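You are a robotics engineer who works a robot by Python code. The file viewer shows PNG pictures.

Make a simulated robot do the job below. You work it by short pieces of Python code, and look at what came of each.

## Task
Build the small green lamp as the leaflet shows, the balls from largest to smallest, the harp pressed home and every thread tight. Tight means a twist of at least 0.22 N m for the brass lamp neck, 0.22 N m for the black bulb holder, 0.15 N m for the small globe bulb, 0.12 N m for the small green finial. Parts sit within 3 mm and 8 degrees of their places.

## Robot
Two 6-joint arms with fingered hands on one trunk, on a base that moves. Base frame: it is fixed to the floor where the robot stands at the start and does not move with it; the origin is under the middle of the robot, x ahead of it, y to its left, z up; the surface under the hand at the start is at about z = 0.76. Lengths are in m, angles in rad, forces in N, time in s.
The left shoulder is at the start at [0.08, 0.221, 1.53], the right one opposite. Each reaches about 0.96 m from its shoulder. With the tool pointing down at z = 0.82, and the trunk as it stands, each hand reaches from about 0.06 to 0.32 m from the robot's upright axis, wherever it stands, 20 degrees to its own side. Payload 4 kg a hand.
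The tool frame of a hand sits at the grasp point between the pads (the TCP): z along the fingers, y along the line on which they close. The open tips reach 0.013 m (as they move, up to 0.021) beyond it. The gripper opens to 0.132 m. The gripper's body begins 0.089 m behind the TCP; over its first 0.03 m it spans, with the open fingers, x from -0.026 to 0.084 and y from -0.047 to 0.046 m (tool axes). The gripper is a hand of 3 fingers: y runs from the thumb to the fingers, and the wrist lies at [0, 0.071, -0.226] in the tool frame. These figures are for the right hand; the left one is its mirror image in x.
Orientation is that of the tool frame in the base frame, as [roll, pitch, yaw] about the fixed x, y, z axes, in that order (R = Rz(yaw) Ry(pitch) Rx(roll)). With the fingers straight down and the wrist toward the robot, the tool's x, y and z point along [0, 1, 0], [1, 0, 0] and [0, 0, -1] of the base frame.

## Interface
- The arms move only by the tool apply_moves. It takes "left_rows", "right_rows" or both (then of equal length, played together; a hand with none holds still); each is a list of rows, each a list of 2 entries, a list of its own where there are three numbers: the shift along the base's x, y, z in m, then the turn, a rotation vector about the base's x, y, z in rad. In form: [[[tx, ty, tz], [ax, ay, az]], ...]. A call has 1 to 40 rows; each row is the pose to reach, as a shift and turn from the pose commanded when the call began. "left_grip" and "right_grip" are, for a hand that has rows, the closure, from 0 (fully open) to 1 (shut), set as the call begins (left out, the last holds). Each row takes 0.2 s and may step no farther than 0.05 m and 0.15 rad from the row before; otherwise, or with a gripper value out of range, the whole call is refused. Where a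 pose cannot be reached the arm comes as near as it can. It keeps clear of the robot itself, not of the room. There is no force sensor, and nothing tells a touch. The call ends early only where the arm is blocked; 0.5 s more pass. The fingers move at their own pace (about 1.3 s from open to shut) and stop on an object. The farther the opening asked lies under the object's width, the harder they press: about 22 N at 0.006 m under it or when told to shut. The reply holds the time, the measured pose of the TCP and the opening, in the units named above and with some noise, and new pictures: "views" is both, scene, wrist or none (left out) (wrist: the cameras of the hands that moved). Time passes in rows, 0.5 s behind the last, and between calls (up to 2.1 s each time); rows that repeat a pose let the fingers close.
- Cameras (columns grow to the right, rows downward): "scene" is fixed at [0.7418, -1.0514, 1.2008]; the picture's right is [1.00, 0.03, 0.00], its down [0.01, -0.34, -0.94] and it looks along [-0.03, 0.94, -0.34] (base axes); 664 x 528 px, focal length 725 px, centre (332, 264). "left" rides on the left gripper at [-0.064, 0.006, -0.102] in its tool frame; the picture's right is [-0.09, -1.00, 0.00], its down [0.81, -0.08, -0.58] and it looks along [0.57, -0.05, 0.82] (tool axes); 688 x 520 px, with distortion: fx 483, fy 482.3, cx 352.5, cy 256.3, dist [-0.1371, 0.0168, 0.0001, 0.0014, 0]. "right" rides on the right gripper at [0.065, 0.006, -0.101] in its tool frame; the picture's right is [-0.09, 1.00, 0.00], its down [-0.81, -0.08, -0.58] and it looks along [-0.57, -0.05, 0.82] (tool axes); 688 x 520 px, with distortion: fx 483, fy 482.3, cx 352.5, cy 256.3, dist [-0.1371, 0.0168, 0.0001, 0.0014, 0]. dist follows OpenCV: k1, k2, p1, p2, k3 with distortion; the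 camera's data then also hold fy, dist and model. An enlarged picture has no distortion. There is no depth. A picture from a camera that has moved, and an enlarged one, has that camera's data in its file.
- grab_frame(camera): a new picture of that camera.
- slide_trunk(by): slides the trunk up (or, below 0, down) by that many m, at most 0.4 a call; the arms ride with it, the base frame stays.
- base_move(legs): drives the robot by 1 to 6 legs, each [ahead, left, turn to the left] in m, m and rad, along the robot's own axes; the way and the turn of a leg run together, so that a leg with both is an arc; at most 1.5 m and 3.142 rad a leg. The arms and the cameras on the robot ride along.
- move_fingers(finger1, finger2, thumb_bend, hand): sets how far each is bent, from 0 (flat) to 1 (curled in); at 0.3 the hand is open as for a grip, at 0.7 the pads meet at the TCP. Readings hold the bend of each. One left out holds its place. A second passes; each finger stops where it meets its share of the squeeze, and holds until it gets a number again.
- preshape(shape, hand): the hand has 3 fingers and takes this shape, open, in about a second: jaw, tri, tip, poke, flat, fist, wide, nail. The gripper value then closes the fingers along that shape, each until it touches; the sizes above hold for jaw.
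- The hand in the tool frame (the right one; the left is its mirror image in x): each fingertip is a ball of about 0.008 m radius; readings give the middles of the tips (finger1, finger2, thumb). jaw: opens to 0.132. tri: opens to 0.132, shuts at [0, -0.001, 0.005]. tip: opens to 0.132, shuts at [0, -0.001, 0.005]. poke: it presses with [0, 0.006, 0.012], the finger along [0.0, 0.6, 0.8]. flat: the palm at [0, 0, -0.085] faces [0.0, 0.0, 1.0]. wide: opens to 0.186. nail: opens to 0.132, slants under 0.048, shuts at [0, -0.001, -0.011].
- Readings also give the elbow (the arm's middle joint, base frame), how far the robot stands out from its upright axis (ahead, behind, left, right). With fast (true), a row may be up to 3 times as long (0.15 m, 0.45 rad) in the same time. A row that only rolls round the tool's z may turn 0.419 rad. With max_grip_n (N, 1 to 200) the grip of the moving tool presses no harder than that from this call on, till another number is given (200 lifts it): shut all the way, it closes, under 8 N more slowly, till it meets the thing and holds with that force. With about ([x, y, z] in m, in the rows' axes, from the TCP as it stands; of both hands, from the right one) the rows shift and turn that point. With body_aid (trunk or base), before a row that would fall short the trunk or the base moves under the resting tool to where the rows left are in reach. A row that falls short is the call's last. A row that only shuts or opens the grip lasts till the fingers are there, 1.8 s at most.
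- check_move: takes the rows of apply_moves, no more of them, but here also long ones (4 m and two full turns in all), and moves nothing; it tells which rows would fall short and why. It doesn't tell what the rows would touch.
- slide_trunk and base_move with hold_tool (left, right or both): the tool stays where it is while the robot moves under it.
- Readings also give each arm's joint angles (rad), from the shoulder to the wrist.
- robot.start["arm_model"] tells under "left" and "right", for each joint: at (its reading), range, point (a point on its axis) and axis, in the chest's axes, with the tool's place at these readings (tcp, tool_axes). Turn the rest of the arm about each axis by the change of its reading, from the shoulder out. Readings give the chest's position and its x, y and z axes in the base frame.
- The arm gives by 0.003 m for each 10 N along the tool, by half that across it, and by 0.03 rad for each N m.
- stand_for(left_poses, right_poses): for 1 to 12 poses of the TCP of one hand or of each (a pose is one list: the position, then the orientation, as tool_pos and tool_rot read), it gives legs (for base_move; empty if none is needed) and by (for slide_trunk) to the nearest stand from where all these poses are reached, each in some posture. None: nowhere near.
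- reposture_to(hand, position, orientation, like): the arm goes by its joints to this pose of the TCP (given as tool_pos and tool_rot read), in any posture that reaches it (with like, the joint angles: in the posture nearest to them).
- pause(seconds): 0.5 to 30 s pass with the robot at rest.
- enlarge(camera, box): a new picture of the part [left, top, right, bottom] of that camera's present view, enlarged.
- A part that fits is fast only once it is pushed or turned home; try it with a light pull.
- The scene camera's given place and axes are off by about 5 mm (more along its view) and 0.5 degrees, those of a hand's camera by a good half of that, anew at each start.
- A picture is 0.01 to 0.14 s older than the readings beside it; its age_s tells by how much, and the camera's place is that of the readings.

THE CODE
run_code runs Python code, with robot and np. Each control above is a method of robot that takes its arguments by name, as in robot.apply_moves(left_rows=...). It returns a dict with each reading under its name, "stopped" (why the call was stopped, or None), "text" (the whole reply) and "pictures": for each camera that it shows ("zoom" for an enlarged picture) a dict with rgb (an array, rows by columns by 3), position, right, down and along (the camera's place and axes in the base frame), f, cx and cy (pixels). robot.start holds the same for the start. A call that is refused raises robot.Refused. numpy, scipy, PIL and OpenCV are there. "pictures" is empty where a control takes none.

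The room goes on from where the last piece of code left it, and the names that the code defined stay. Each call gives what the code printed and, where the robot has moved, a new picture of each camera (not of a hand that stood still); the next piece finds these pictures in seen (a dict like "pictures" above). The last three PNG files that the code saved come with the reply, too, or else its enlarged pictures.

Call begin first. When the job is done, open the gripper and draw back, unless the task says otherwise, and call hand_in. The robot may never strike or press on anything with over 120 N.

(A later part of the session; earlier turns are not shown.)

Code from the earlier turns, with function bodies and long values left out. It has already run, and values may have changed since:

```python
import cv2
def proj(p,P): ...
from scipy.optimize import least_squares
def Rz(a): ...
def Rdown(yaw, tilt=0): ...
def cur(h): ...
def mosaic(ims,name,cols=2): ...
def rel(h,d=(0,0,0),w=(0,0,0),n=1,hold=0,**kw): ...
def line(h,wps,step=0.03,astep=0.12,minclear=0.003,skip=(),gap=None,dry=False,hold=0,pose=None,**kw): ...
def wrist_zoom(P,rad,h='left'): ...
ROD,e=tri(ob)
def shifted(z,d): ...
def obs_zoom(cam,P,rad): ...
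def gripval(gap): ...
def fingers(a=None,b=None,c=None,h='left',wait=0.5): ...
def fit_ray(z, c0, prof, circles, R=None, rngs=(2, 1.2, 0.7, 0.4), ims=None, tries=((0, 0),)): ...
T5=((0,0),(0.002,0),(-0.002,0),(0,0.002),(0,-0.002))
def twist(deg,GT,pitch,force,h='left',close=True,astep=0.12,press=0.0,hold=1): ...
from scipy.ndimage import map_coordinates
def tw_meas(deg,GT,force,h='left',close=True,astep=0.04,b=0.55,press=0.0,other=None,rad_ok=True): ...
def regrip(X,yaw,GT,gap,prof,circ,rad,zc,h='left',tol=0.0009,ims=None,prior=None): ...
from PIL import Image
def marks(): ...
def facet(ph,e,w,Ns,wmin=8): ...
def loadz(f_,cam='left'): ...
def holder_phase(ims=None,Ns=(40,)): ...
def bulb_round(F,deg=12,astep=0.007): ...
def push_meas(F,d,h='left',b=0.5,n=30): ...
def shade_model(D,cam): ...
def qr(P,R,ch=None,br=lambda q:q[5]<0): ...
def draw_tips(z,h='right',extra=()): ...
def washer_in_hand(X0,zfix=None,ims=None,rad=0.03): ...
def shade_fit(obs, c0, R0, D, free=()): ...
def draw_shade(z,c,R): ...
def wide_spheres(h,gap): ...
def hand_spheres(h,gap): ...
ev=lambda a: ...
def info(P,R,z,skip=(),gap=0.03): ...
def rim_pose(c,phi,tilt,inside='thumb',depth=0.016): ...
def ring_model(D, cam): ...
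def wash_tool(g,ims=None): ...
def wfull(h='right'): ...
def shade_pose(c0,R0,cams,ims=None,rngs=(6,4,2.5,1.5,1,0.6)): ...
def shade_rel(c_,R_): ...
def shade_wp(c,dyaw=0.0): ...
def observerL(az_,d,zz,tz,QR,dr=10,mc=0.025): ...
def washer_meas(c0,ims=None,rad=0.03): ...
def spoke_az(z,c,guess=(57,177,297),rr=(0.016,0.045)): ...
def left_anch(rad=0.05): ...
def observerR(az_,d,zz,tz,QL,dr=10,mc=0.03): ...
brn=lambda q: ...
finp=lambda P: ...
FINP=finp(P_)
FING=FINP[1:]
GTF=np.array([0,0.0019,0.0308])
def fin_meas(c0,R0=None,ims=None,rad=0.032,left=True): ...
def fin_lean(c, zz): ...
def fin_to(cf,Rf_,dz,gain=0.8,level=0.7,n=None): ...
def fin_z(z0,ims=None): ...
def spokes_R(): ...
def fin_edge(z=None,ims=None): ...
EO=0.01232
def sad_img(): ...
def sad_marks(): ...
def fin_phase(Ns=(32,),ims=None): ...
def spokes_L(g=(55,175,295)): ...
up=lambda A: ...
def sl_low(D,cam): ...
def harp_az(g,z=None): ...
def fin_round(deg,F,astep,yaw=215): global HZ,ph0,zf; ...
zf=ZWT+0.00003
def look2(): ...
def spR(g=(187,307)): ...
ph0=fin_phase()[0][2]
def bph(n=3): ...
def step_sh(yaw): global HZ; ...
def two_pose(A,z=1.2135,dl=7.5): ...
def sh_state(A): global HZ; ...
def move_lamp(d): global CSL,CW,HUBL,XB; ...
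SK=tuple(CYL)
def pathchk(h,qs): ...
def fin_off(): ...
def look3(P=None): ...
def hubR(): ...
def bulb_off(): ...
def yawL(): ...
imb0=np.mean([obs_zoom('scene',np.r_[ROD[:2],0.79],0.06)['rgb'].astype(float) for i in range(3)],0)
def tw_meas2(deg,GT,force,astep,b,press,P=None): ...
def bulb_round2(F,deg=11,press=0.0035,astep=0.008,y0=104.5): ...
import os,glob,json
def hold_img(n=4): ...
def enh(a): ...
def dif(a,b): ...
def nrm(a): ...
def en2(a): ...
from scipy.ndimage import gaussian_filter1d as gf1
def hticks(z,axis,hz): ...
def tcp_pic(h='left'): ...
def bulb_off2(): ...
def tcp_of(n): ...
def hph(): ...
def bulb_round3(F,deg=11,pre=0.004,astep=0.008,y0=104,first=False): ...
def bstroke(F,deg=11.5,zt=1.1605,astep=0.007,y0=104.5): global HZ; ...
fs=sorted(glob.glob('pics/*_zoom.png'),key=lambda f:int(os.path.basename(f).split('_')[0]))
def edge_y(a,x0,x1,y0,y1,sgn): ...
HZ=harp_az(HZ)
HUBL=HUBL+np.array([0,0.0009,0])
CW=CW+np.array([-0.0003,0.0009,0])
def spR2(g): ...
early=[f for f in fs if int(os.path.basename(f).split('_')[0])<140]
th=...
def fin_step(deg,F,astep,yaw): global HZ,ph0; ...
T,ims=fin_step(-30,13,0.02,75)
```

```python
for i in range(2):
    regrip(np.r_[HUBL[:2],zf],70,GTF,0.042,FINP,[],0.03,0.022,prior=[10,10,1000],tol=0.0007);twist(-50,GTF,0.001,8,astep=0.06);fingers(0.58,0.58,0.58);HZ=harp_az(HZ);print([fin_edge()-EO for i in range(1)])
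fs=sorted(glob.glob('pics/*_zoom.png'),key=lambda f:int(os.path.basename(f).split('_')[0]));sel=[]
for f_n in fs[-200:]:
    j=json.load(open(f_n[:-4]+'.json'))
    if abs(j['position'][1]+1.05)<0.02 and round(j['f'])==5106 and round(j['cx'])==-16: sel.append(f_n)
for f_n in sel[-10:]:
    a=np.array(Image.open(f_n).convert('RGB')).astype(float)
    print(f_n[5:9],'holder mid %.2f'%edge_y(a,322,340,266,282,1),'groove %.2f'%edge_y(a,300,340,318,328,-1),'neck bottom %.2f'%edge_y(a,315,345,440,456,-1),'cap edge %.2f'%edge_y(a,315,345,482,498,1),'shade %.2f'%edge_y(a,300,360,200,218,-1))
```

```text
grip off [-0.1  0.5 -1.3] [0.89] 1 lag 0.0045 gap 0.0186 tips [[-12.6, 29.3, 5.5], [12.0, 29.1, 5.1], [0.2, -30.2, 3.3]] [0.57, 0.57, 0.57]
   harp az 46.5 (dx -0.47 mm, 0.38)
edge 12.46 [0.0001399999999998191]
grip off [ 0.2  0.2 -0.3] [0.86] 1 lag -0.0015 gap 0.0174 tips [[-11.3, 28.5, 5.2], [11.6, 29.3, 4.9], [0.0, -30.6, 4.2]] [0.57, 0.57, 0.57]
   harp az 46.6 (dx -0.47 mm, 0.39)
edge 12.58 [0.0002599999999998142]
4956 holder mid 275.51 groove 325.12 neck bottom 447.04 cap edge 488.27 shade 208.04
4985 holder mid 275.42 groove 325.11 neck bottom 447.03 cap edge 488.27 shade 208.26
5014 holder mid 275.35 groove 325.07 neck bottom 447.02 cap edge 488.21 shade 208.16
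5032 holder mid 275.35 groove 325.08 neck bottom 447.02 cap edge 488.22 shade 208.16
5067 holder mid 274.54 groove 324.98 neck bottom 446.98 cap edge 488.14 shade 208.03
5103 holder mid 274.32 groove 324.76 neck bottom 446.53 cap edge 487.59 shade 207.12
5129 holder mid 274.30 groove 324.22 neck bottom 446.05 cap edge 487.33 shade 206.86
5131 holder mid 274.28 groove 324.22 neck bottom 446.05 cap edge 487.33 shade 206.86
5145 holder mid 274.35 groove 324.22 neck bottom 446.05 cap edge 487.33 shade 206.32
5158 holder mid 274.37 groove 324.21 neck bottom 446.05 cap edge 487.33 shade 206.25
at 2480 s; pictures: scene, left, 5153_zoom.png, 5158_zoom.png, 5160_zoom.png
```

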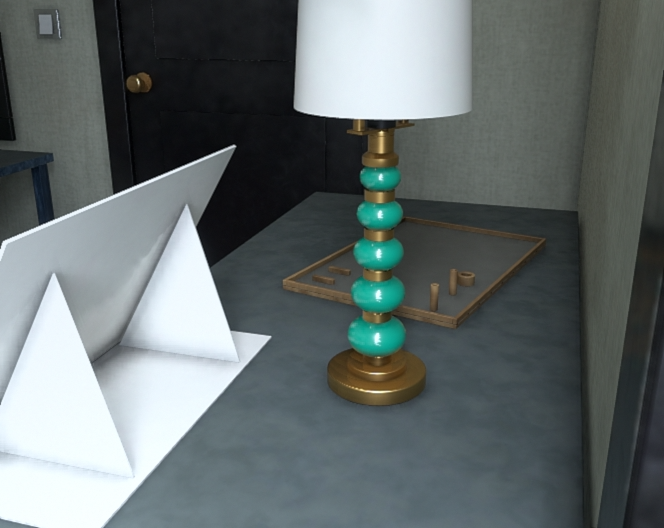

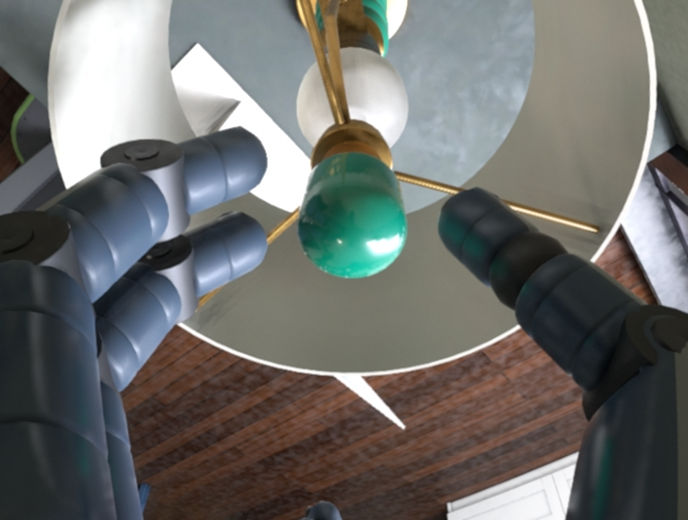

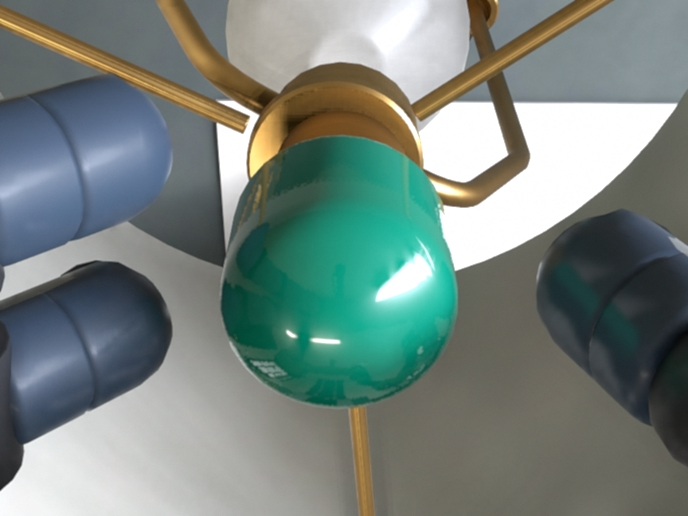

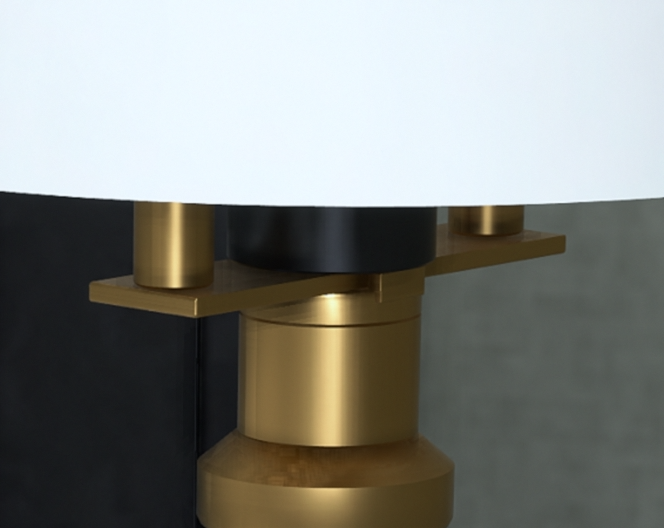

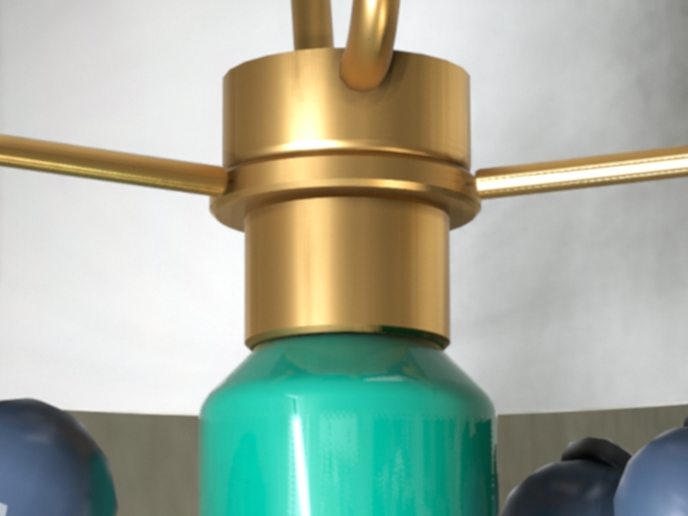

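```python
def base_img(): return np.mean([obs_zoom('scene',np.r_[ROD[:2],0.79],0.06)['rgb'].astype(float) for i in range(3)],0)
def shift2(a,b,box):
    x0,y0,x1,y1=box;A=cv2.GaussianBlur(np.sqrt(a.mean(2)).astype(np.float32),(0,0),1.0);B=cv2.GaussianBlur(np.sqrt(b.mean(2)).astype(np.float32),(0,0),1.0);yy,xx=np.mgrid[y0:y1,x0:x1]
    f=lambda p:(p[2]*map_coordinates(B,[yy+p[1],xx+p[0]],order=3,prefilter=False)+p[3]-map_coordinates(A,[yy,xx],order=3,prefilter=False)).ravel()
    return least_squares(f,[0.1,0.1,1,0],loss='soft_l1',f_scale=0.2,diff_step=1e-2).x[:2].round(2)
imb1=base_img()
print(shift2(imb0,imb1,(60,300,600,528)),shift2(imb0,imb1,(200,0,470,200)))
def stack_img(): return np.mean([obs_zoom('scene',np.r_[ROD[:2],1.02],0.055)['rgb'].astype(float) for i in range(3)],0)
S_loose=stack_img();B_loose=imb1
mosaic([imb1.astype(np.uint8),S_loose.astype(np.uint8)],'m1.png',2)
```

```text
[-0.18 -0.5 ] [0.09 0.  ]
at 2480 s; pictures: m1.png
```

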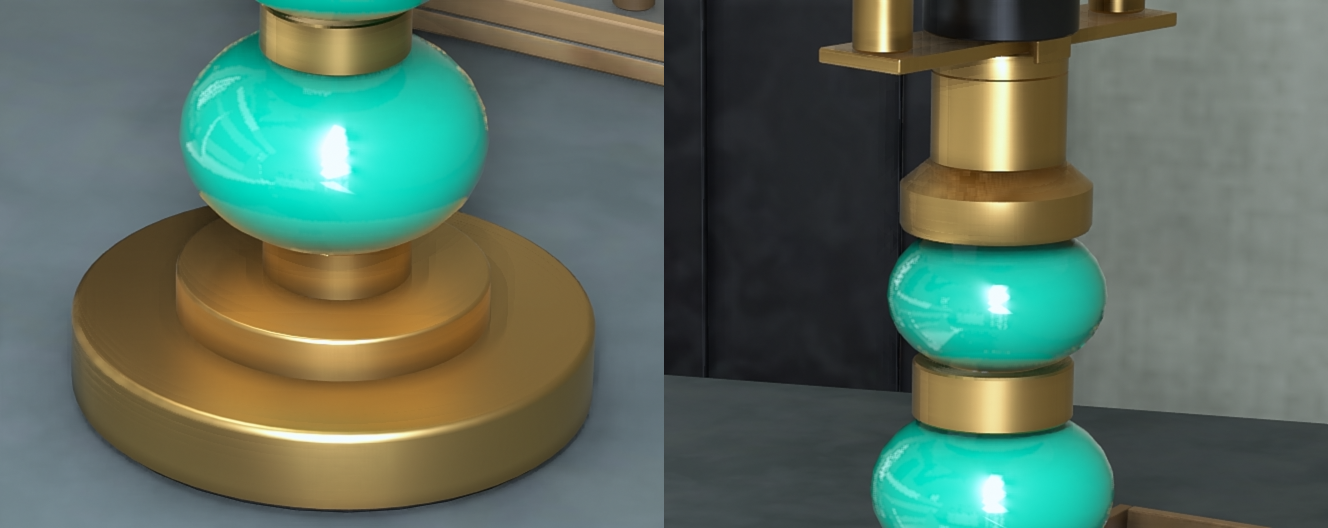

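```python
line('left',[(np.r_[HUBL[:2],1.2435],Rdown(np.radians(104)))],skip=SK,gap=0.095,grip=gripval(0.095),hold=2)
def spokes_all(g,rr=(0.03,0.075)):
    z=wrist_zoom(CW,0.095);X0=np.r_[HUBL[:2],zf];x,gd=fit_ray(z,X0,FING,[],tries=T5);z=shifted(z,X0-x)
    a=cv2.GaussianBlur(z['rgb'].astype(np.float32),(0,0),1.0);y=(a[...,0]-a[...,2]);ts=np.arange(g-25,g+25,0.2);S=[]
    for k in range(3):
        sc_=[]
        for t in ts:
            uv=proj(z,CW+np.outer(np.linspace(*rr,40),ev(t+120*k)))-0.5;sc_.append(np.clip(map_coordinates(y,[uv[:,1],uv[:,0]],order=1,cval=0),0,70).mean())
        S.append(np.array(sc_)-np.median(sc_))
    o=[round(float(ts[np.argmax(gf1(s,4))]),1) for s in S];print('   spokes',o,[round(float(s.max())) for s in S],gd);return o
print(spokes_all(51),HZ)
def th_pose(psi,Y,z=1.2135): return np.r_[CW[:2]+(0.058*ev(psi)+0.0567*ev(Y))[:2],z],Rdown(np.radians(Y))
line('left',[th_pose(276,104,1.2435),th_pose(276,104),th_pose(297,115),th_pose(318,125)],skip=SK,dry=True);look2()
```

```text
line 3 clear (0.154, 'wall') margin 0.29 arms 0.111
   spokes [49.2, 49.2, 50.4] [41, 55, 57] 1.0
[49.2, 49.2, 50.4] 46.600000000000755
line 7 clear (0.16, 'wall') margin 0.14 arms 0.096
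at 2481 s; pictures: scene, left, m1.png
```

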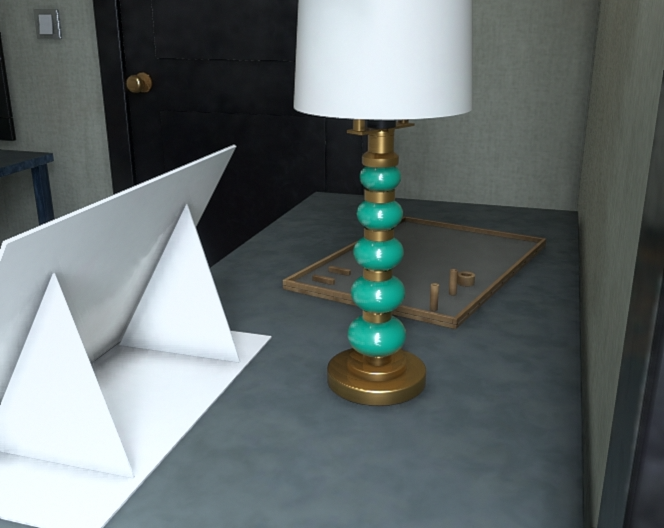

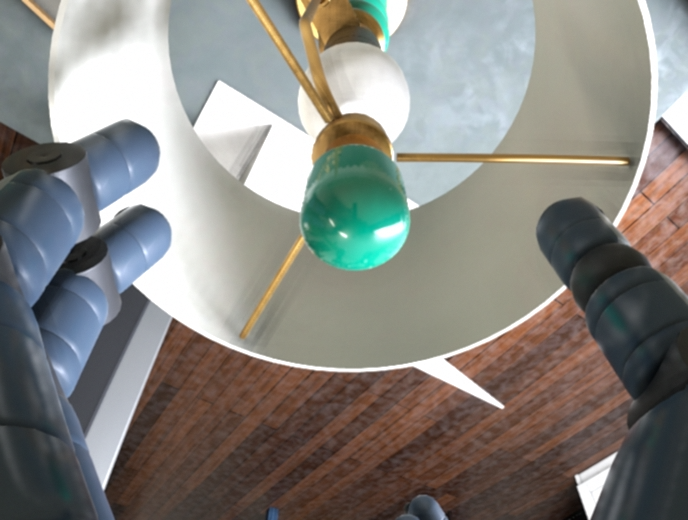

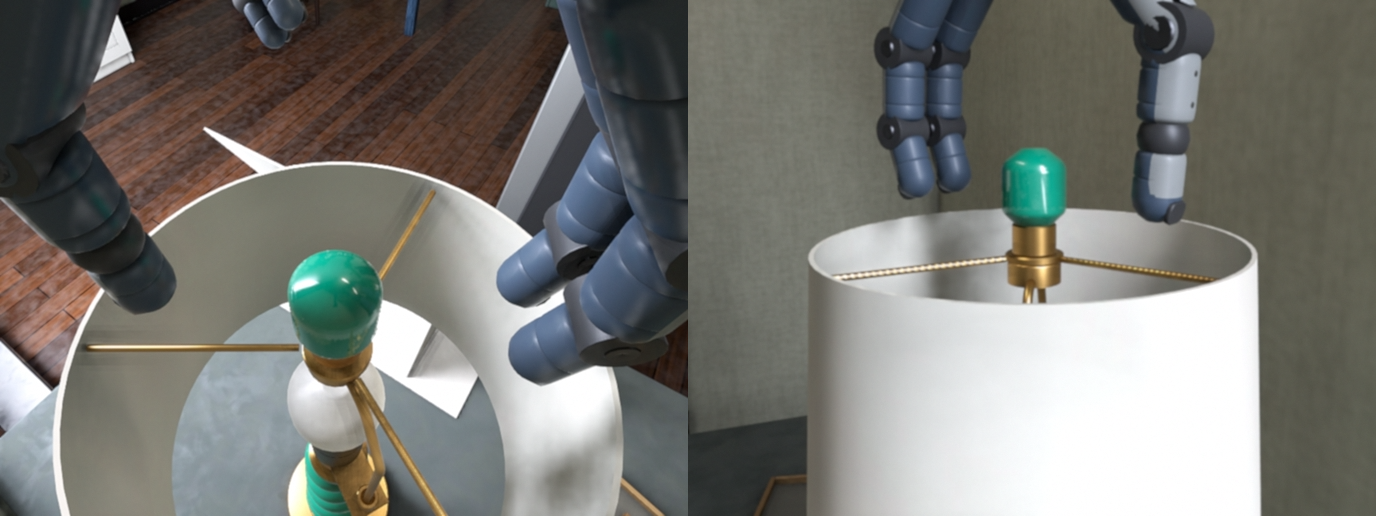

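```python
line('left',[th_pose(274,103,1.2435),th_pose(274,103)],skip=SK,step=0.01,hold=1)
def th_step(psi):
    global HZ
    Y=103+(psi-274)*22/44
    line('left',[th_pose(psi,Y)],skip=SK,step=0.0012,astep=0.02,hold=1);HZ=harp_az(HZ);s=spokes_all(psi+8.5-240);d=hubR();print('   shade vs harp %.1f'%(np.median(s)-30-HZ));return d
th_step(281);th_step(287);look2()
```

```text
line 5 clear (0.161, 'wall') margin 0.46 arms 0.095
line 5 clear (0.16, 'wall') margin 0.44 arms 0.098
   harp az 46.6 (dx -0.47 mm, 0.39)
   spokes [49.1, 49.3, 50.9] [36, 49, 59] 0.72
finial R [0.  0.1 0.5] 0.88
   shade vs harp -27.3
line 5 clear (0.159, 'wall') margin 0.39 arms 0.097
   harp az 46.6 (dx -0.47 mm, 0.39)
   spokes [58.9, 58.5, 55.7] [45, 37, 52] 0.57
finial R [0.1 0.1 0.6] 0.84
   shade vs harp -18.1
at 2485 s; pictures: scene, left, m1.png
```

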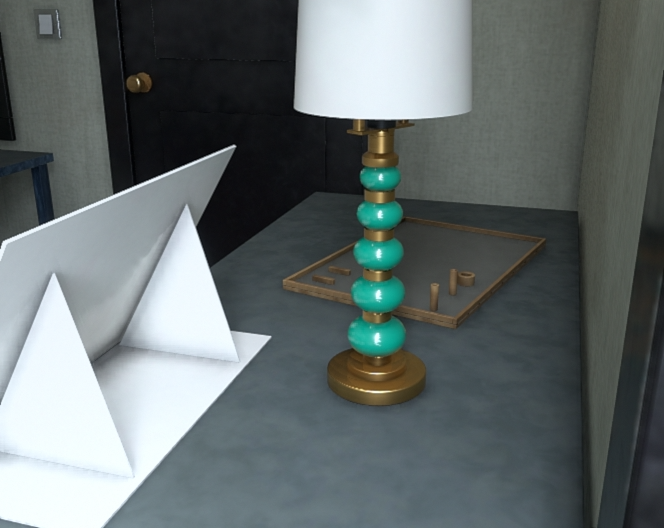

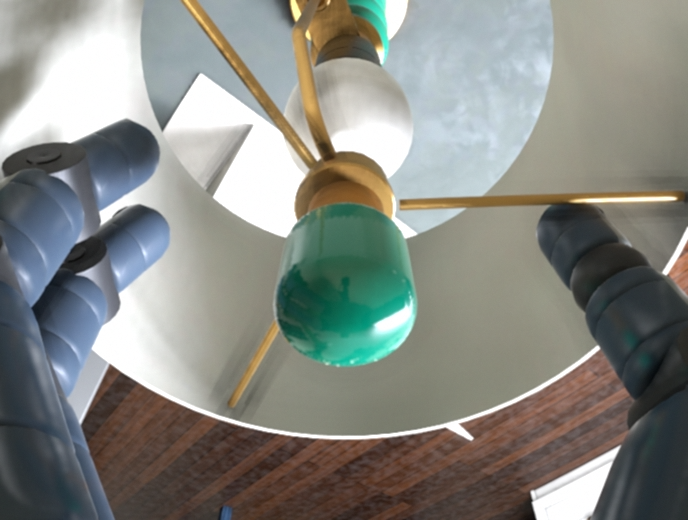

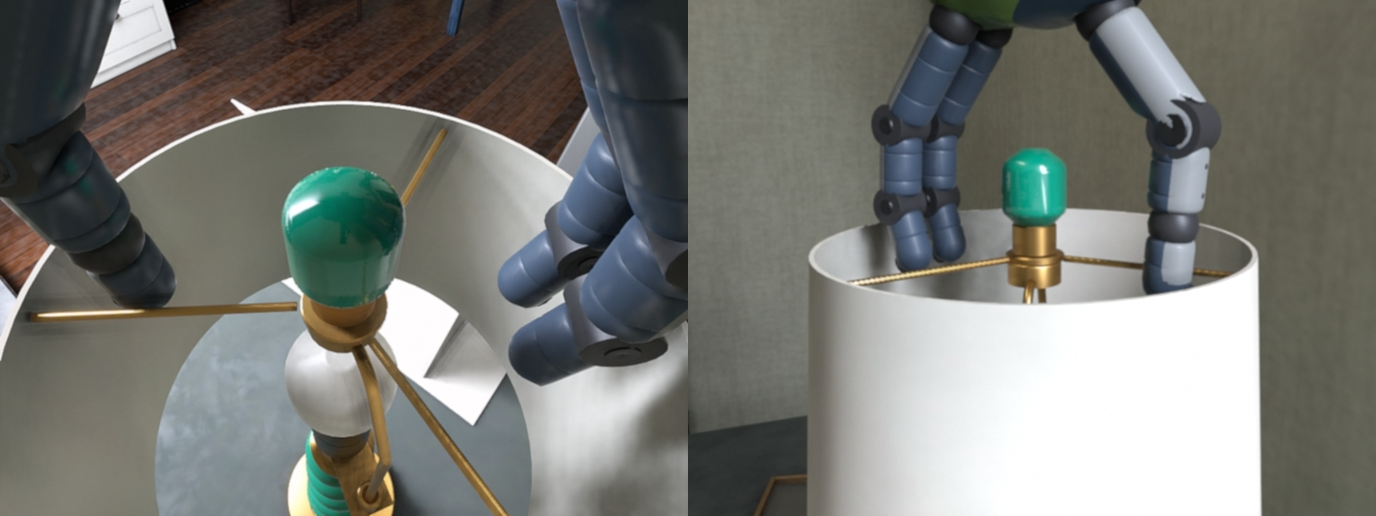

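```python
for psi in (297,305,310): d=th_step(psi)
look2()
```

```text
line 5 clear (0.158, 'wall') margin 0.31 arms 0.104
   harp az 46.6 (dx -0.47 mm, 0.39)
   spokes [65.9, 66.3, 67.9] [56, 36, 54] 0.79
finial R [0.2 0.  0.6] 0.87
   shade vs harp -10.3
line 4 clear (0.159, 'wall') margin 0.25 arms 0.112
   harp az 46.6 (dx -0.47 mm, 0.39)
   spokes [73.1, 73.5, 75.5] [67, 31, 60] 0.7
finial R [ 0.2 -0.   0.5] 0.88
   shade vs harp -3.1
line 4 clear (0.16, 'wall') margin 0.21 arms 0.118
   harp az 46.6 (dx -0.47 mm, 0.39)
   spokes [79.7, 80.7, 81.7] [64, 23, 60] 0.6
finial R [0.2 0.  0.6] 0.87
   shade vs harp 4.1
at 2489 s; pictures: scene, left, m1.png
```

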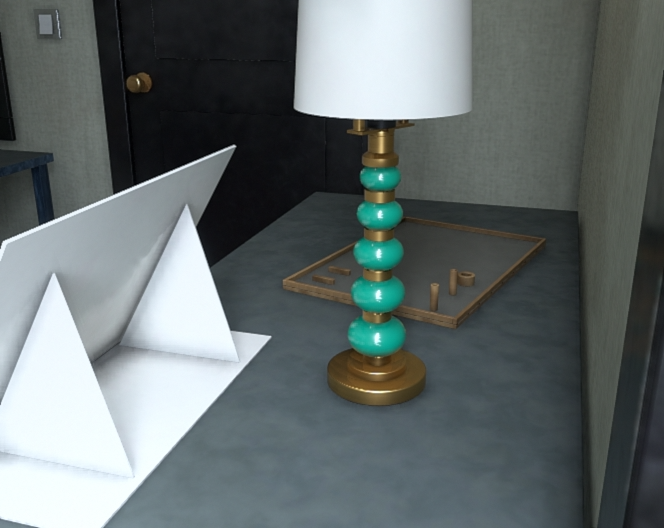

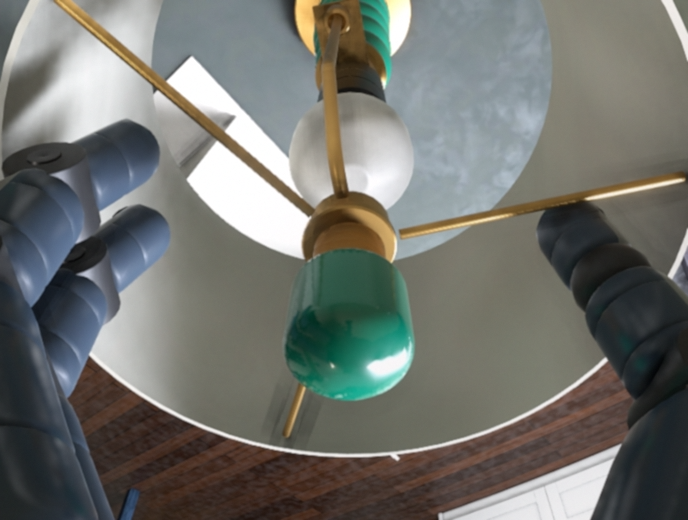

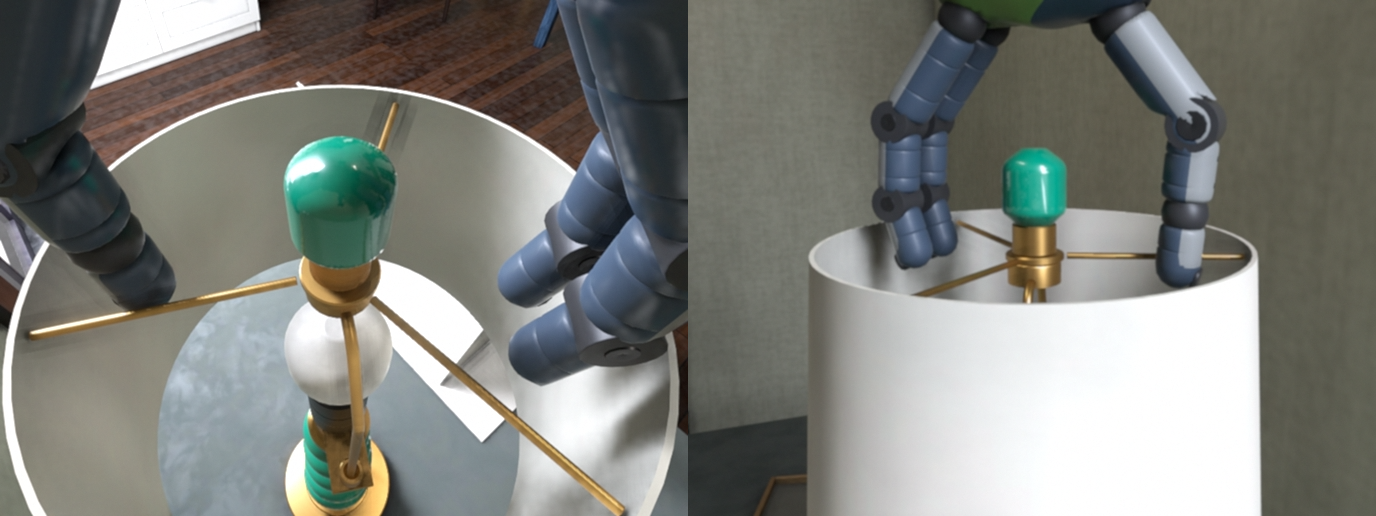

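```python
line('left',[th_pose(304,118)],skip=SK,step=0.003,astep=0.03)
line('left',[th_pose(304,118,1.2435),(np.r_[HUBL[:2],1.2435],Rdown(np.radians(118)))],skip=SK,step=0.012,hold=1)
for i in range(2):
    regrip(np.r_[HUBL[:2],zf],120,GTF,0.042,FINP,[],0.03,0.022,prior=[10,10,1000],tol=0.0007);twist(48,GTF,0.001,8,astep=0.05);fingers(0.58,0.58,0.58);HZ=harp_az(HZ);print([fin_edge()-EO for i in range(1)])
s=spokes_all(HZ+33);print(np.median(s)-30-HZ)
```

```text
line 2 clear (0.16, 'wall') margin 0.23 arms 0.117
line 4 clear (0.159, 'wall') margin 0.23 arms 0.115
grip off [-0.5  0.5 -1.9] [0.91] 0 lag -0.0024 gap 0.0167 tips [[-12.5, 28.5, 5.3], [11.7, 29.1, 4.7], [0.2, -29.8, 4.6]] [0.57, 0.57, 0.57]
   harp az 46.5 (dx -0.47 mm, 0.39)
edge 12.32 [-1.7520707107365752e-16]
grip off [ 0.5  0.1 -0. ] [0.93] 2 lag 0.0086 gap 0.0174 tips [[-11.4, 28.8, 5.0], [12.7, 29.0, 4.8], [-0.1, -31.1, 3.5]] [0.57, 0.57, 0.57]
   harp az 46.3 (dx -0.47 mm, 0.38)
edge 12.26 [-6.000000000017276e-05]
   spokes [65.3, 79.7, 79.9] [1, 53, 39] 0.94
3.399999999998059
at 2511 s; pictures: scene, left, 5253_zoom.png, 5255_zoom.png, 5257_zoom.png
```

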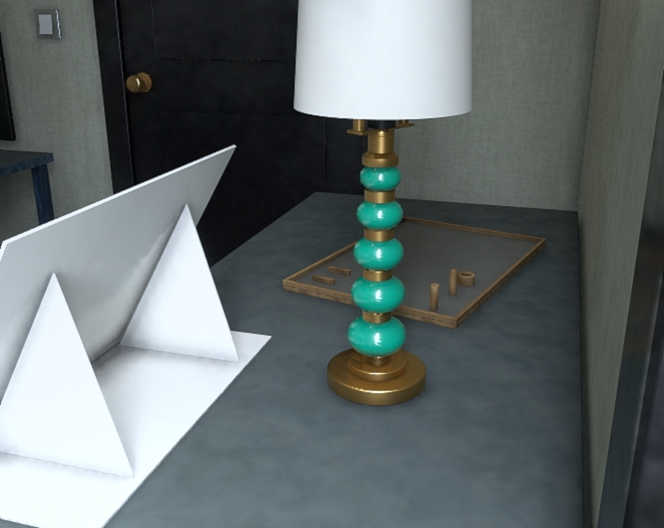

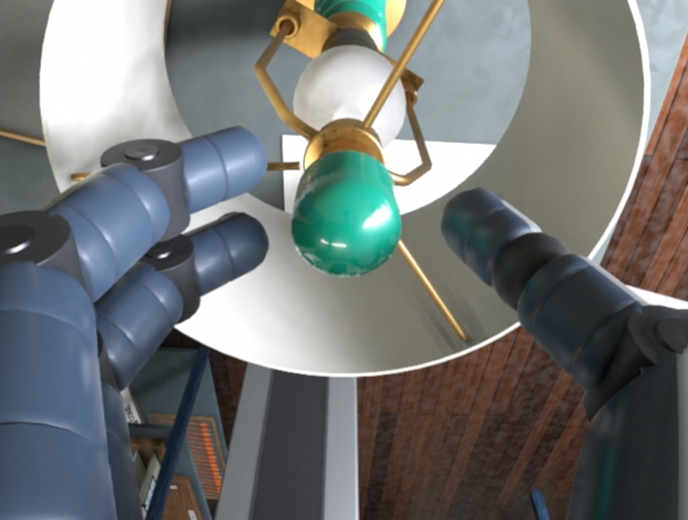

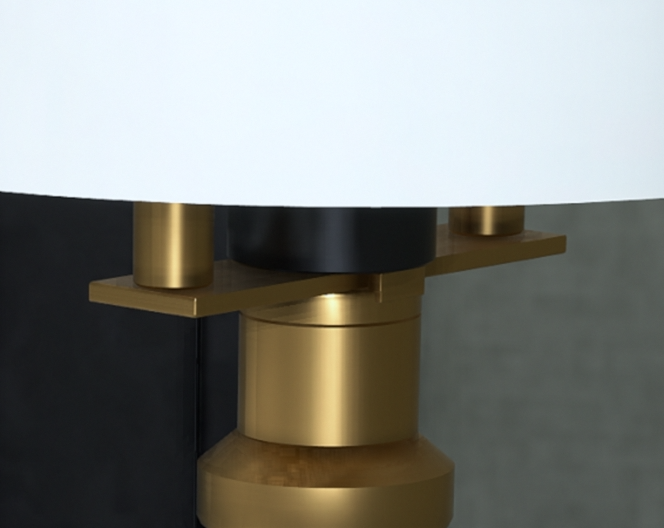

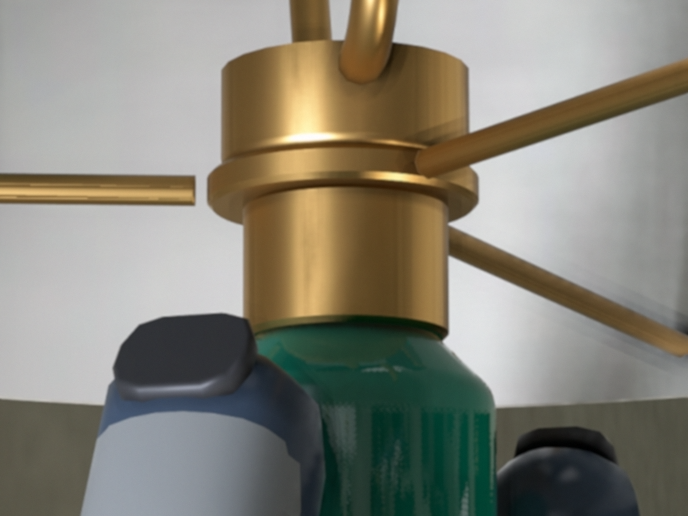

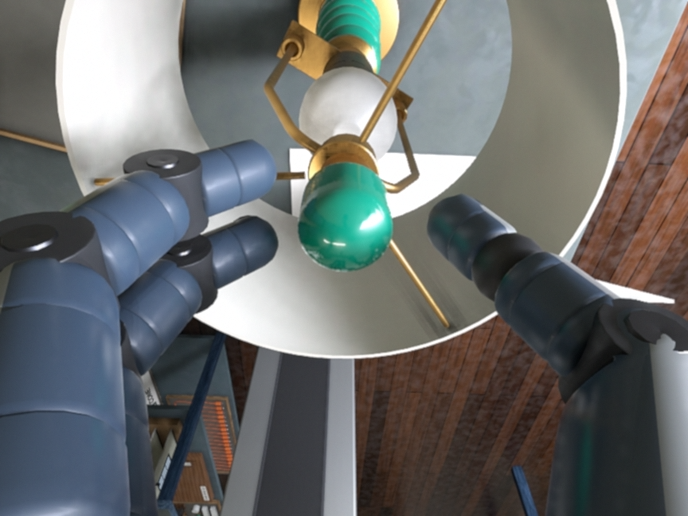

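```python
def fin_step(deg,F,astep,yaw=121):
    global HZ
    regrip(np.r_[HUBL[:2],zf],yaw,GTF,0.042,FINP,[],0.03,0.022,prior=[10,10,1000],tol=0.0007);print()
    p0=fin_phase()[0][2]
    T=tw_meas(deg,GTF,F,astep=astep,b=0.58);e=fin_edge()-EO
    ph=fin_phase()[0][2];h0=HZ;HZ=harp_az(max(HZ-0.45*deg,13));s=spokes_all(HZ+32);d=hubR()
    print('   => T %.2f finial turned CW %.1f (mod 11.25), neck CW %.1f, gap %.2f, shade %.1f'%(T,(p0-ph+0.8)%11.25-0.8,h0-HZ,e*1000,np.median(s)-30-HZ));return T,d
for i in range(3):
    T,d=fin_step(22,13,0.015)
    if HZ<16: break
look2()
```

```text
grip off [ 0.7 -0.5 -0. ] [0.9] 2 
   finial phase [0.9] [(32, 0.11, -2.35)] 0.81
spring [-0.0024  0.0003 -0.0026] later [-0.0008  0.0003 -0.0016] -> 0.09 / 0.05 Nm gap 0.0181
edge 12.30    finial phase [0.88] [(32, 0.07, 1.95)] 0.78
   harp az 44.0 (dx -0.47 mm, 0.39)
   spokes [76.0, 77.0, 77.4] [67, 40, 64] 0.82
finial R [-0.4  0.4  0.6] 0.89
   => T 0.09 finial turned CW 7.0 (mod 11.25), neck CW 2.3, gap -0.02, shade 3.0
grip off [-0.6 -0.2 -1.1] [0.89] 1 
   finial phase [0.84] [(32, 0.19, 1.0)] 0.81
spring [-0.0005 -0.0032 -0.004 ] later [ 0.0002 -0.0032 -0.0026] -> 0.13 / 0.09 Nm gap 0.018
edge 12.24    finial phase [0.83] [(32, 0.05, -5.03)] 0.72
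   harp az 35.3 (dx -0.31 mm, 0.44)
   spokes [66.9, 68.1, 68.3] [70, 41, 61] 0.96
finial R [-0.1  0.1  0.2] 0.91
   => T 0.13 finial turned CW 6.0 (mod 11.25), neck CW 8.7, gap -0.08, shade 2.8
grip off [-0.1  0.1 -0.4] [0.94] 2 
   finial phase [0.86] [(32, 0.09, 4.84)] 0.8
spring [-0.0017 -0.0009 -0.0021] later [-0.0017 -0.0011 -0.0006] -> 0.07 / 0.02 Nm gap 0.0182
edge 12.26    finial phase [0.88] [(32, 0.1, -0.51)] 0.74
   harp az 23.3 (dx -0.23 mm, 0.46)
   spokes [54.7, 55.9, 56.3] [59, 46, 58] 0.92
finial R [0.  0.  0.1] 0.88
   => T 0.07 finial turned CW 5.3 (mod 11.25), neck CW 12.0, gap -0.06, shade 2.6
at 2549 s; pictures: scene, left, m1.png
```

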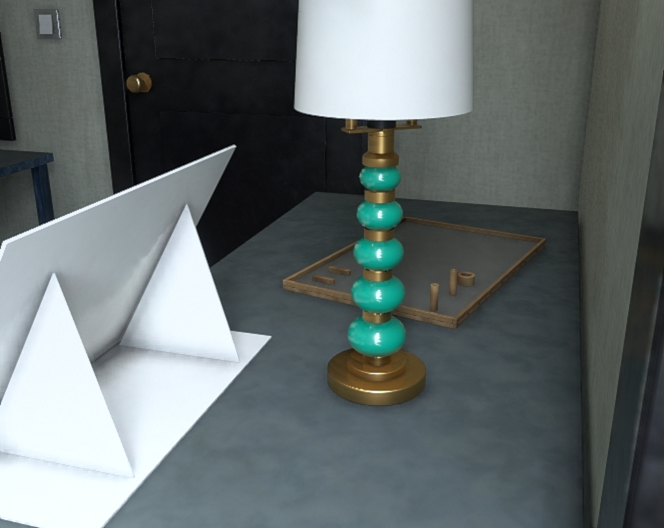

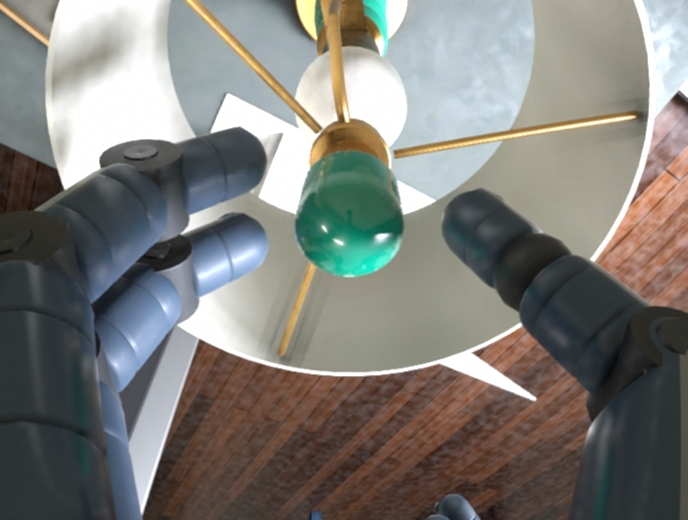

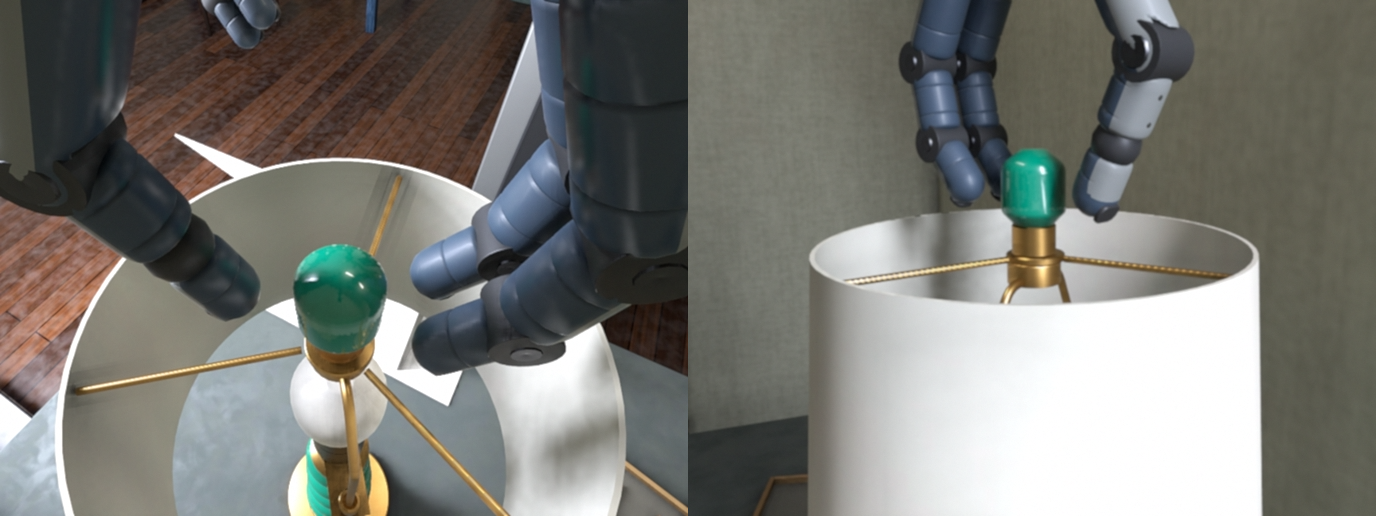

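```python
for i in range(2):
    T,d=fin_step(20,17,0.011)
    if np.linalg.norm(d[:2])>0.0015: break
look2()
```

```text
grip off [ 0.5  0.1 -0. ] [0.88] 2 
   finial phase [0.84] [(32, 0.16, 0.95)] 0.8
spring [-0.0076  0.0011 -0.0103] later [-0.0007  0.0002 -0.0032] -> 0.34 / 0.11 Nm gap 0.0188
edge 12.38    finial phase [0.78] [(32, 0.04, -2.89)] 0.71
   harp az 13.5 (dx -0.16 mm, 0.46)
   spokes [43.9, 45.3, 45.9] [43, 55, 57] 0.98
finial R [ 0.2 -0.1  0.2] 0.88
   => T 0.34 finial turned CW 3.8 (mod 11.25), neck CW 9.8, gap 0.06, shade 1.8
grip off [-0.4 -0.1 -0. ] [0.93] 1 
   finial phase [0.87] [(32, 0.14, -3.29)] 0.79
spring [-0.0013  0.0014 -0.006 ] later [-0.0013  0.0007 -0.0048] -> 0.20 / 0.16 Nm gap 0.0177
edge 12.30    finial phase [0.79] [(32, 0.07, 2.61)] 0.72
   harp az 13.5 (dx -0.16 mm, 0.46)
   spokes [43.7, 45.1, 45.9] [43, 54, 58] 0.93
finial R [ 0.2 -0.1  0.1] 0.89
   => T 0.20 finial turned CW 5.3 (mod 11.25), neck CW 0.0, gap -0.02, shade 1.6
at 2577 s; pictures: scene, m1.png
```

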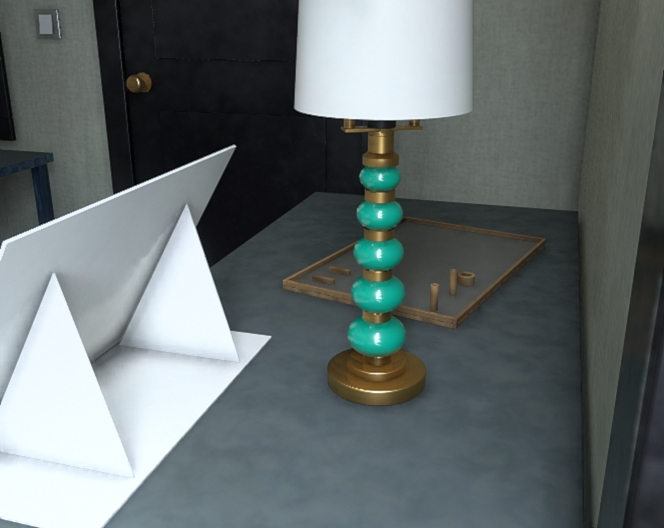

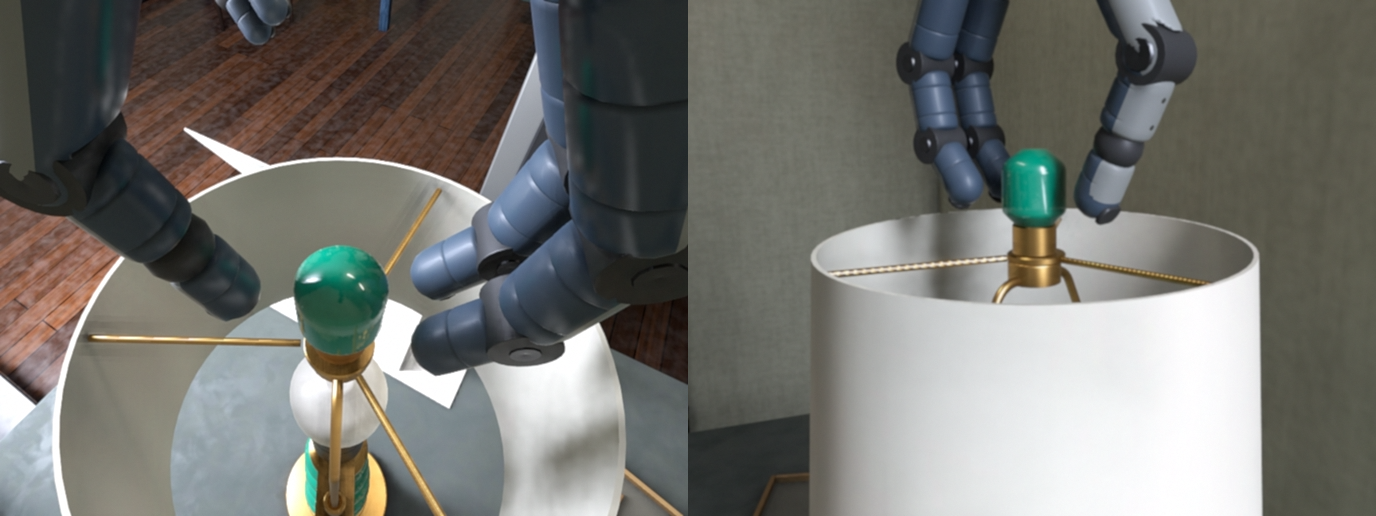

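```python
FL=[]
for i in range(4):
    T,d=fin_step(20,200,0.011);FL.append(T)
    if np.linalg.norm(d[:2])>0.0015 or abs(HZ-13.5)>1.5: break
look2()
```

```text
grip off [-0.8 -0.5 -0.3] [0.92] 2 
   finial phase [0.91] [(32, 0.13, 3.26)] 0.79
spring [-0.0019 -0.0018 -0.0084] later [-0.0017 -0.0017 -0.0072] -> 0.28 / 0.24 Nm gap 0.0183
edge 12.38    finial phase [0.82] [(32, 0.1, -5.0)] 0.76
   harp az 13.3 (dx -0.16 mm, 0.46)
   spokes [43.3, 44.7, 45.3] [43, 56, 58] 1.0
finial R [ 0.2 -0.1  0. ] 0.91
   => T 0.28 finial turned CW 8.3 (mod 11.25), neck CW 0.2, gap 0.06, shade 1.4
grip off [-0.6 -0.4 -0.7] [0.89] 1 
   finial phase [0.86] [(32, 0.15, 1.7)] 0.8
spring [ 0.0009  0.0019 -0.0074] later [-0.0006  0.0023 -0.0076] -> 0.25 / 0.25 Nm gap 0.0179
edge 12.32    finial phase [0.87] [(32, 0.1, 1.31)] 0.72
   harp az 13.1 (dx -0.16 mm, 0.47)
   spokes [43.3, 44.7, 45.1] [42, 56, 58] 0.93
finial R [ 0.1 -0.1  0.1] 0.89
   => T 0.25 finial turned CW 0.4 (mod 11.25), neck CW 0.2, gap -0.00, shade 1.6
grip off [0.5 0.2 0.1] [0.92] 1 
   finial phase [0.86] [(32, 0.21, 2.19)] 0.8
spring [-0.0007  0.0022 -0.0086] later [-0.0001 -0.0011 -0.0089] -> 0.29 / 0.30 Nm gap 0.0176
edge 12.30    finial phase [0.8] [(32, 0.1, 1.0)] 0.69
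   harp az 13.0 (dx -0.31 mm, 0.46)
   spokes [42.8, 44.2, 44.6] [42, 56, 58] 0.98
finial R [ 0.2 -0.1  0. ] 0.89
   => T 0.29 finial turned CW 1.2 (mod 11.25), neck CW 0.1, gap -0.02, shade 1.2
grip off [ 0.4 -0.4  0.6] [0.9] 2 
   finial phase [0.86] [(32, 0.17, 2.82)] 0.79
spring [ 0.001  0.003 -0.006] later [-0.0001  0.0027 -0.0057] -> 0.20 / 0.19 Nm gap 0.0186
edge 12.30    finial phase [0.8] [(32, 0.09, 5.56)] 0.73
   harp az 12.9 (dx -0.39 mm, 0.47)
   spokes [42.7, 44.1, 44.7] [42, 56, 58] 0.94
finial R [ 0.1 -0.1  0. ] 0.89
   => T 0.20 finial turned CW 8.5 (mod 11.25), neck CW 0.1, gap -0.02, shade 1.2
at 2632 s; pictures: scene, m1.png
```

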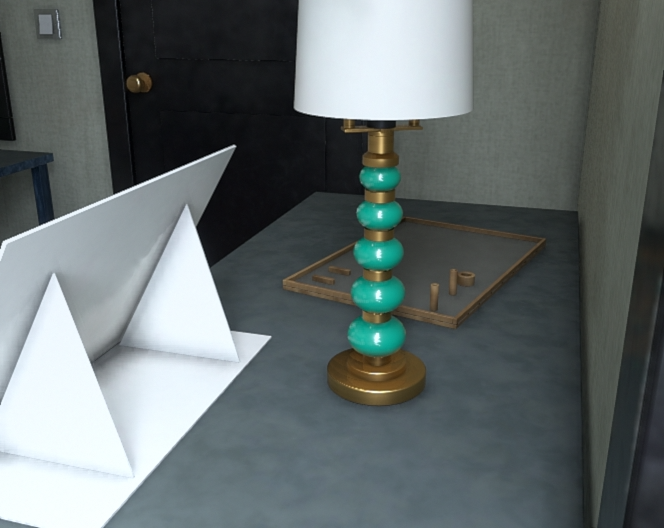

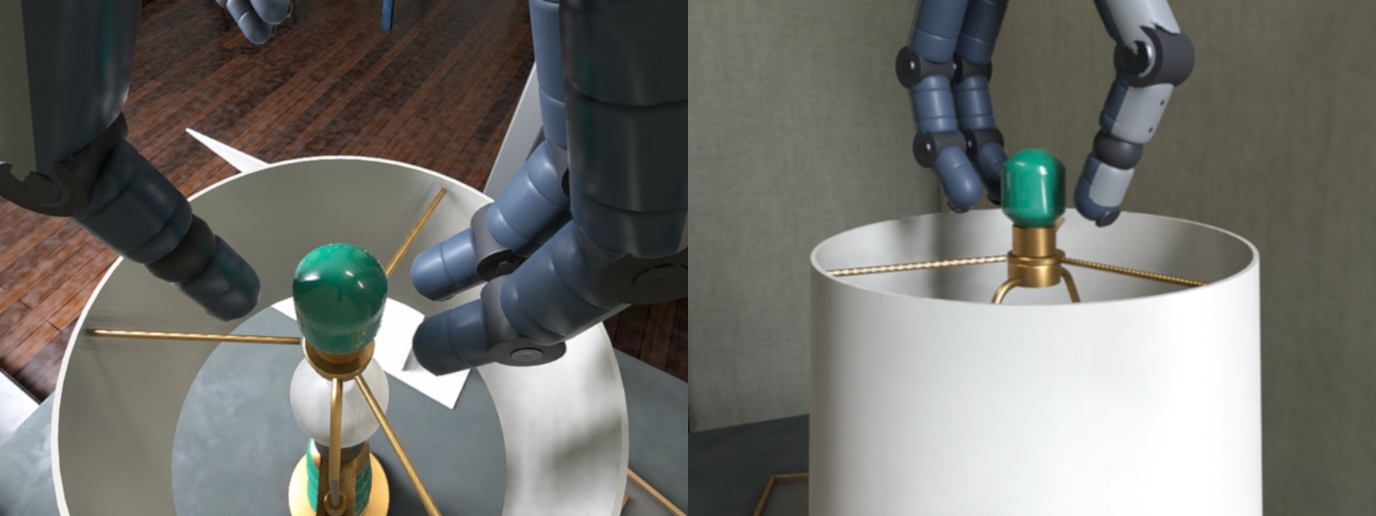

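```python
regrip(np.r_[HUBL[:2],zf],121,GTF,0.042,FINP,[],0.03,0.022,prior=[10,10,1000],tol=0.0007);print();[fin_phase() for i in range(2)]
HZ=12.9;RSL=Rz(np.radians(HZ))
line('left',[(np.r_[HUBL[:2],1.243],Rdown(np.radians(81)))],skip=SK,hold=2,grip=gripval(0.062))
for k in range(2):
    e=fin_off();p,R=cur('left');rel('left',R@np.r_[e[0],e[1]-0.001,0]*0.8,hold=1)
e=fin_off();print(yawL(),spokes_all(44));d0=hubR()
rel('left',[0,0,-0.032],n=4,hold=1);d=hubR()
if np.linalg.norm((d-d0)[:2])<0.001: rel('left',[0,0,-0.018],n=4,hold=1);hubR()
look3();print(tcp_pic()[0],bulb_off2())
```

```text
grip off [ 0.2  0.5 -1.1] [0.9] 0 
   finial phase [0.86] [(32, 0.08, -4.18)] 0.75
   finial phase [0.83] [(32, 0.07, -4.65)] 0.75
line 6 clear (0.144, 'wall') margin 0.30 arms 0.103
finial in tool [ 0.8  0.1 33.4] 0.94 tcp [ 0.7685 -0.2525  1.2439]
finial in tool [-0.8  0.6 32.3] 0.96 tcp [ 0.7679 -0.2514  1.2428]
finial in tool [ 0.7  0.9 33. ] 0.9 tcp [ 0.7689 -0.2531  1.2435]
   spokes [42.8, 44.2, 44.6] [70, 46, 59] 0.96
81.3 [42.8, 44.2, 44.6]
finial R [ 0.1 -0.   0.1] 0.8
finial R [ 0.2 -0.1  0.1] 0.86
finial R [ 0.2 -0.1 -0. ] 0.83
[ 0.7669 -0.2523  1.1946] (array([-0.0021,  0.0007,  0.094 ]), [0.77])
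at 2639 s; pictures: scene, left, m1.png
```

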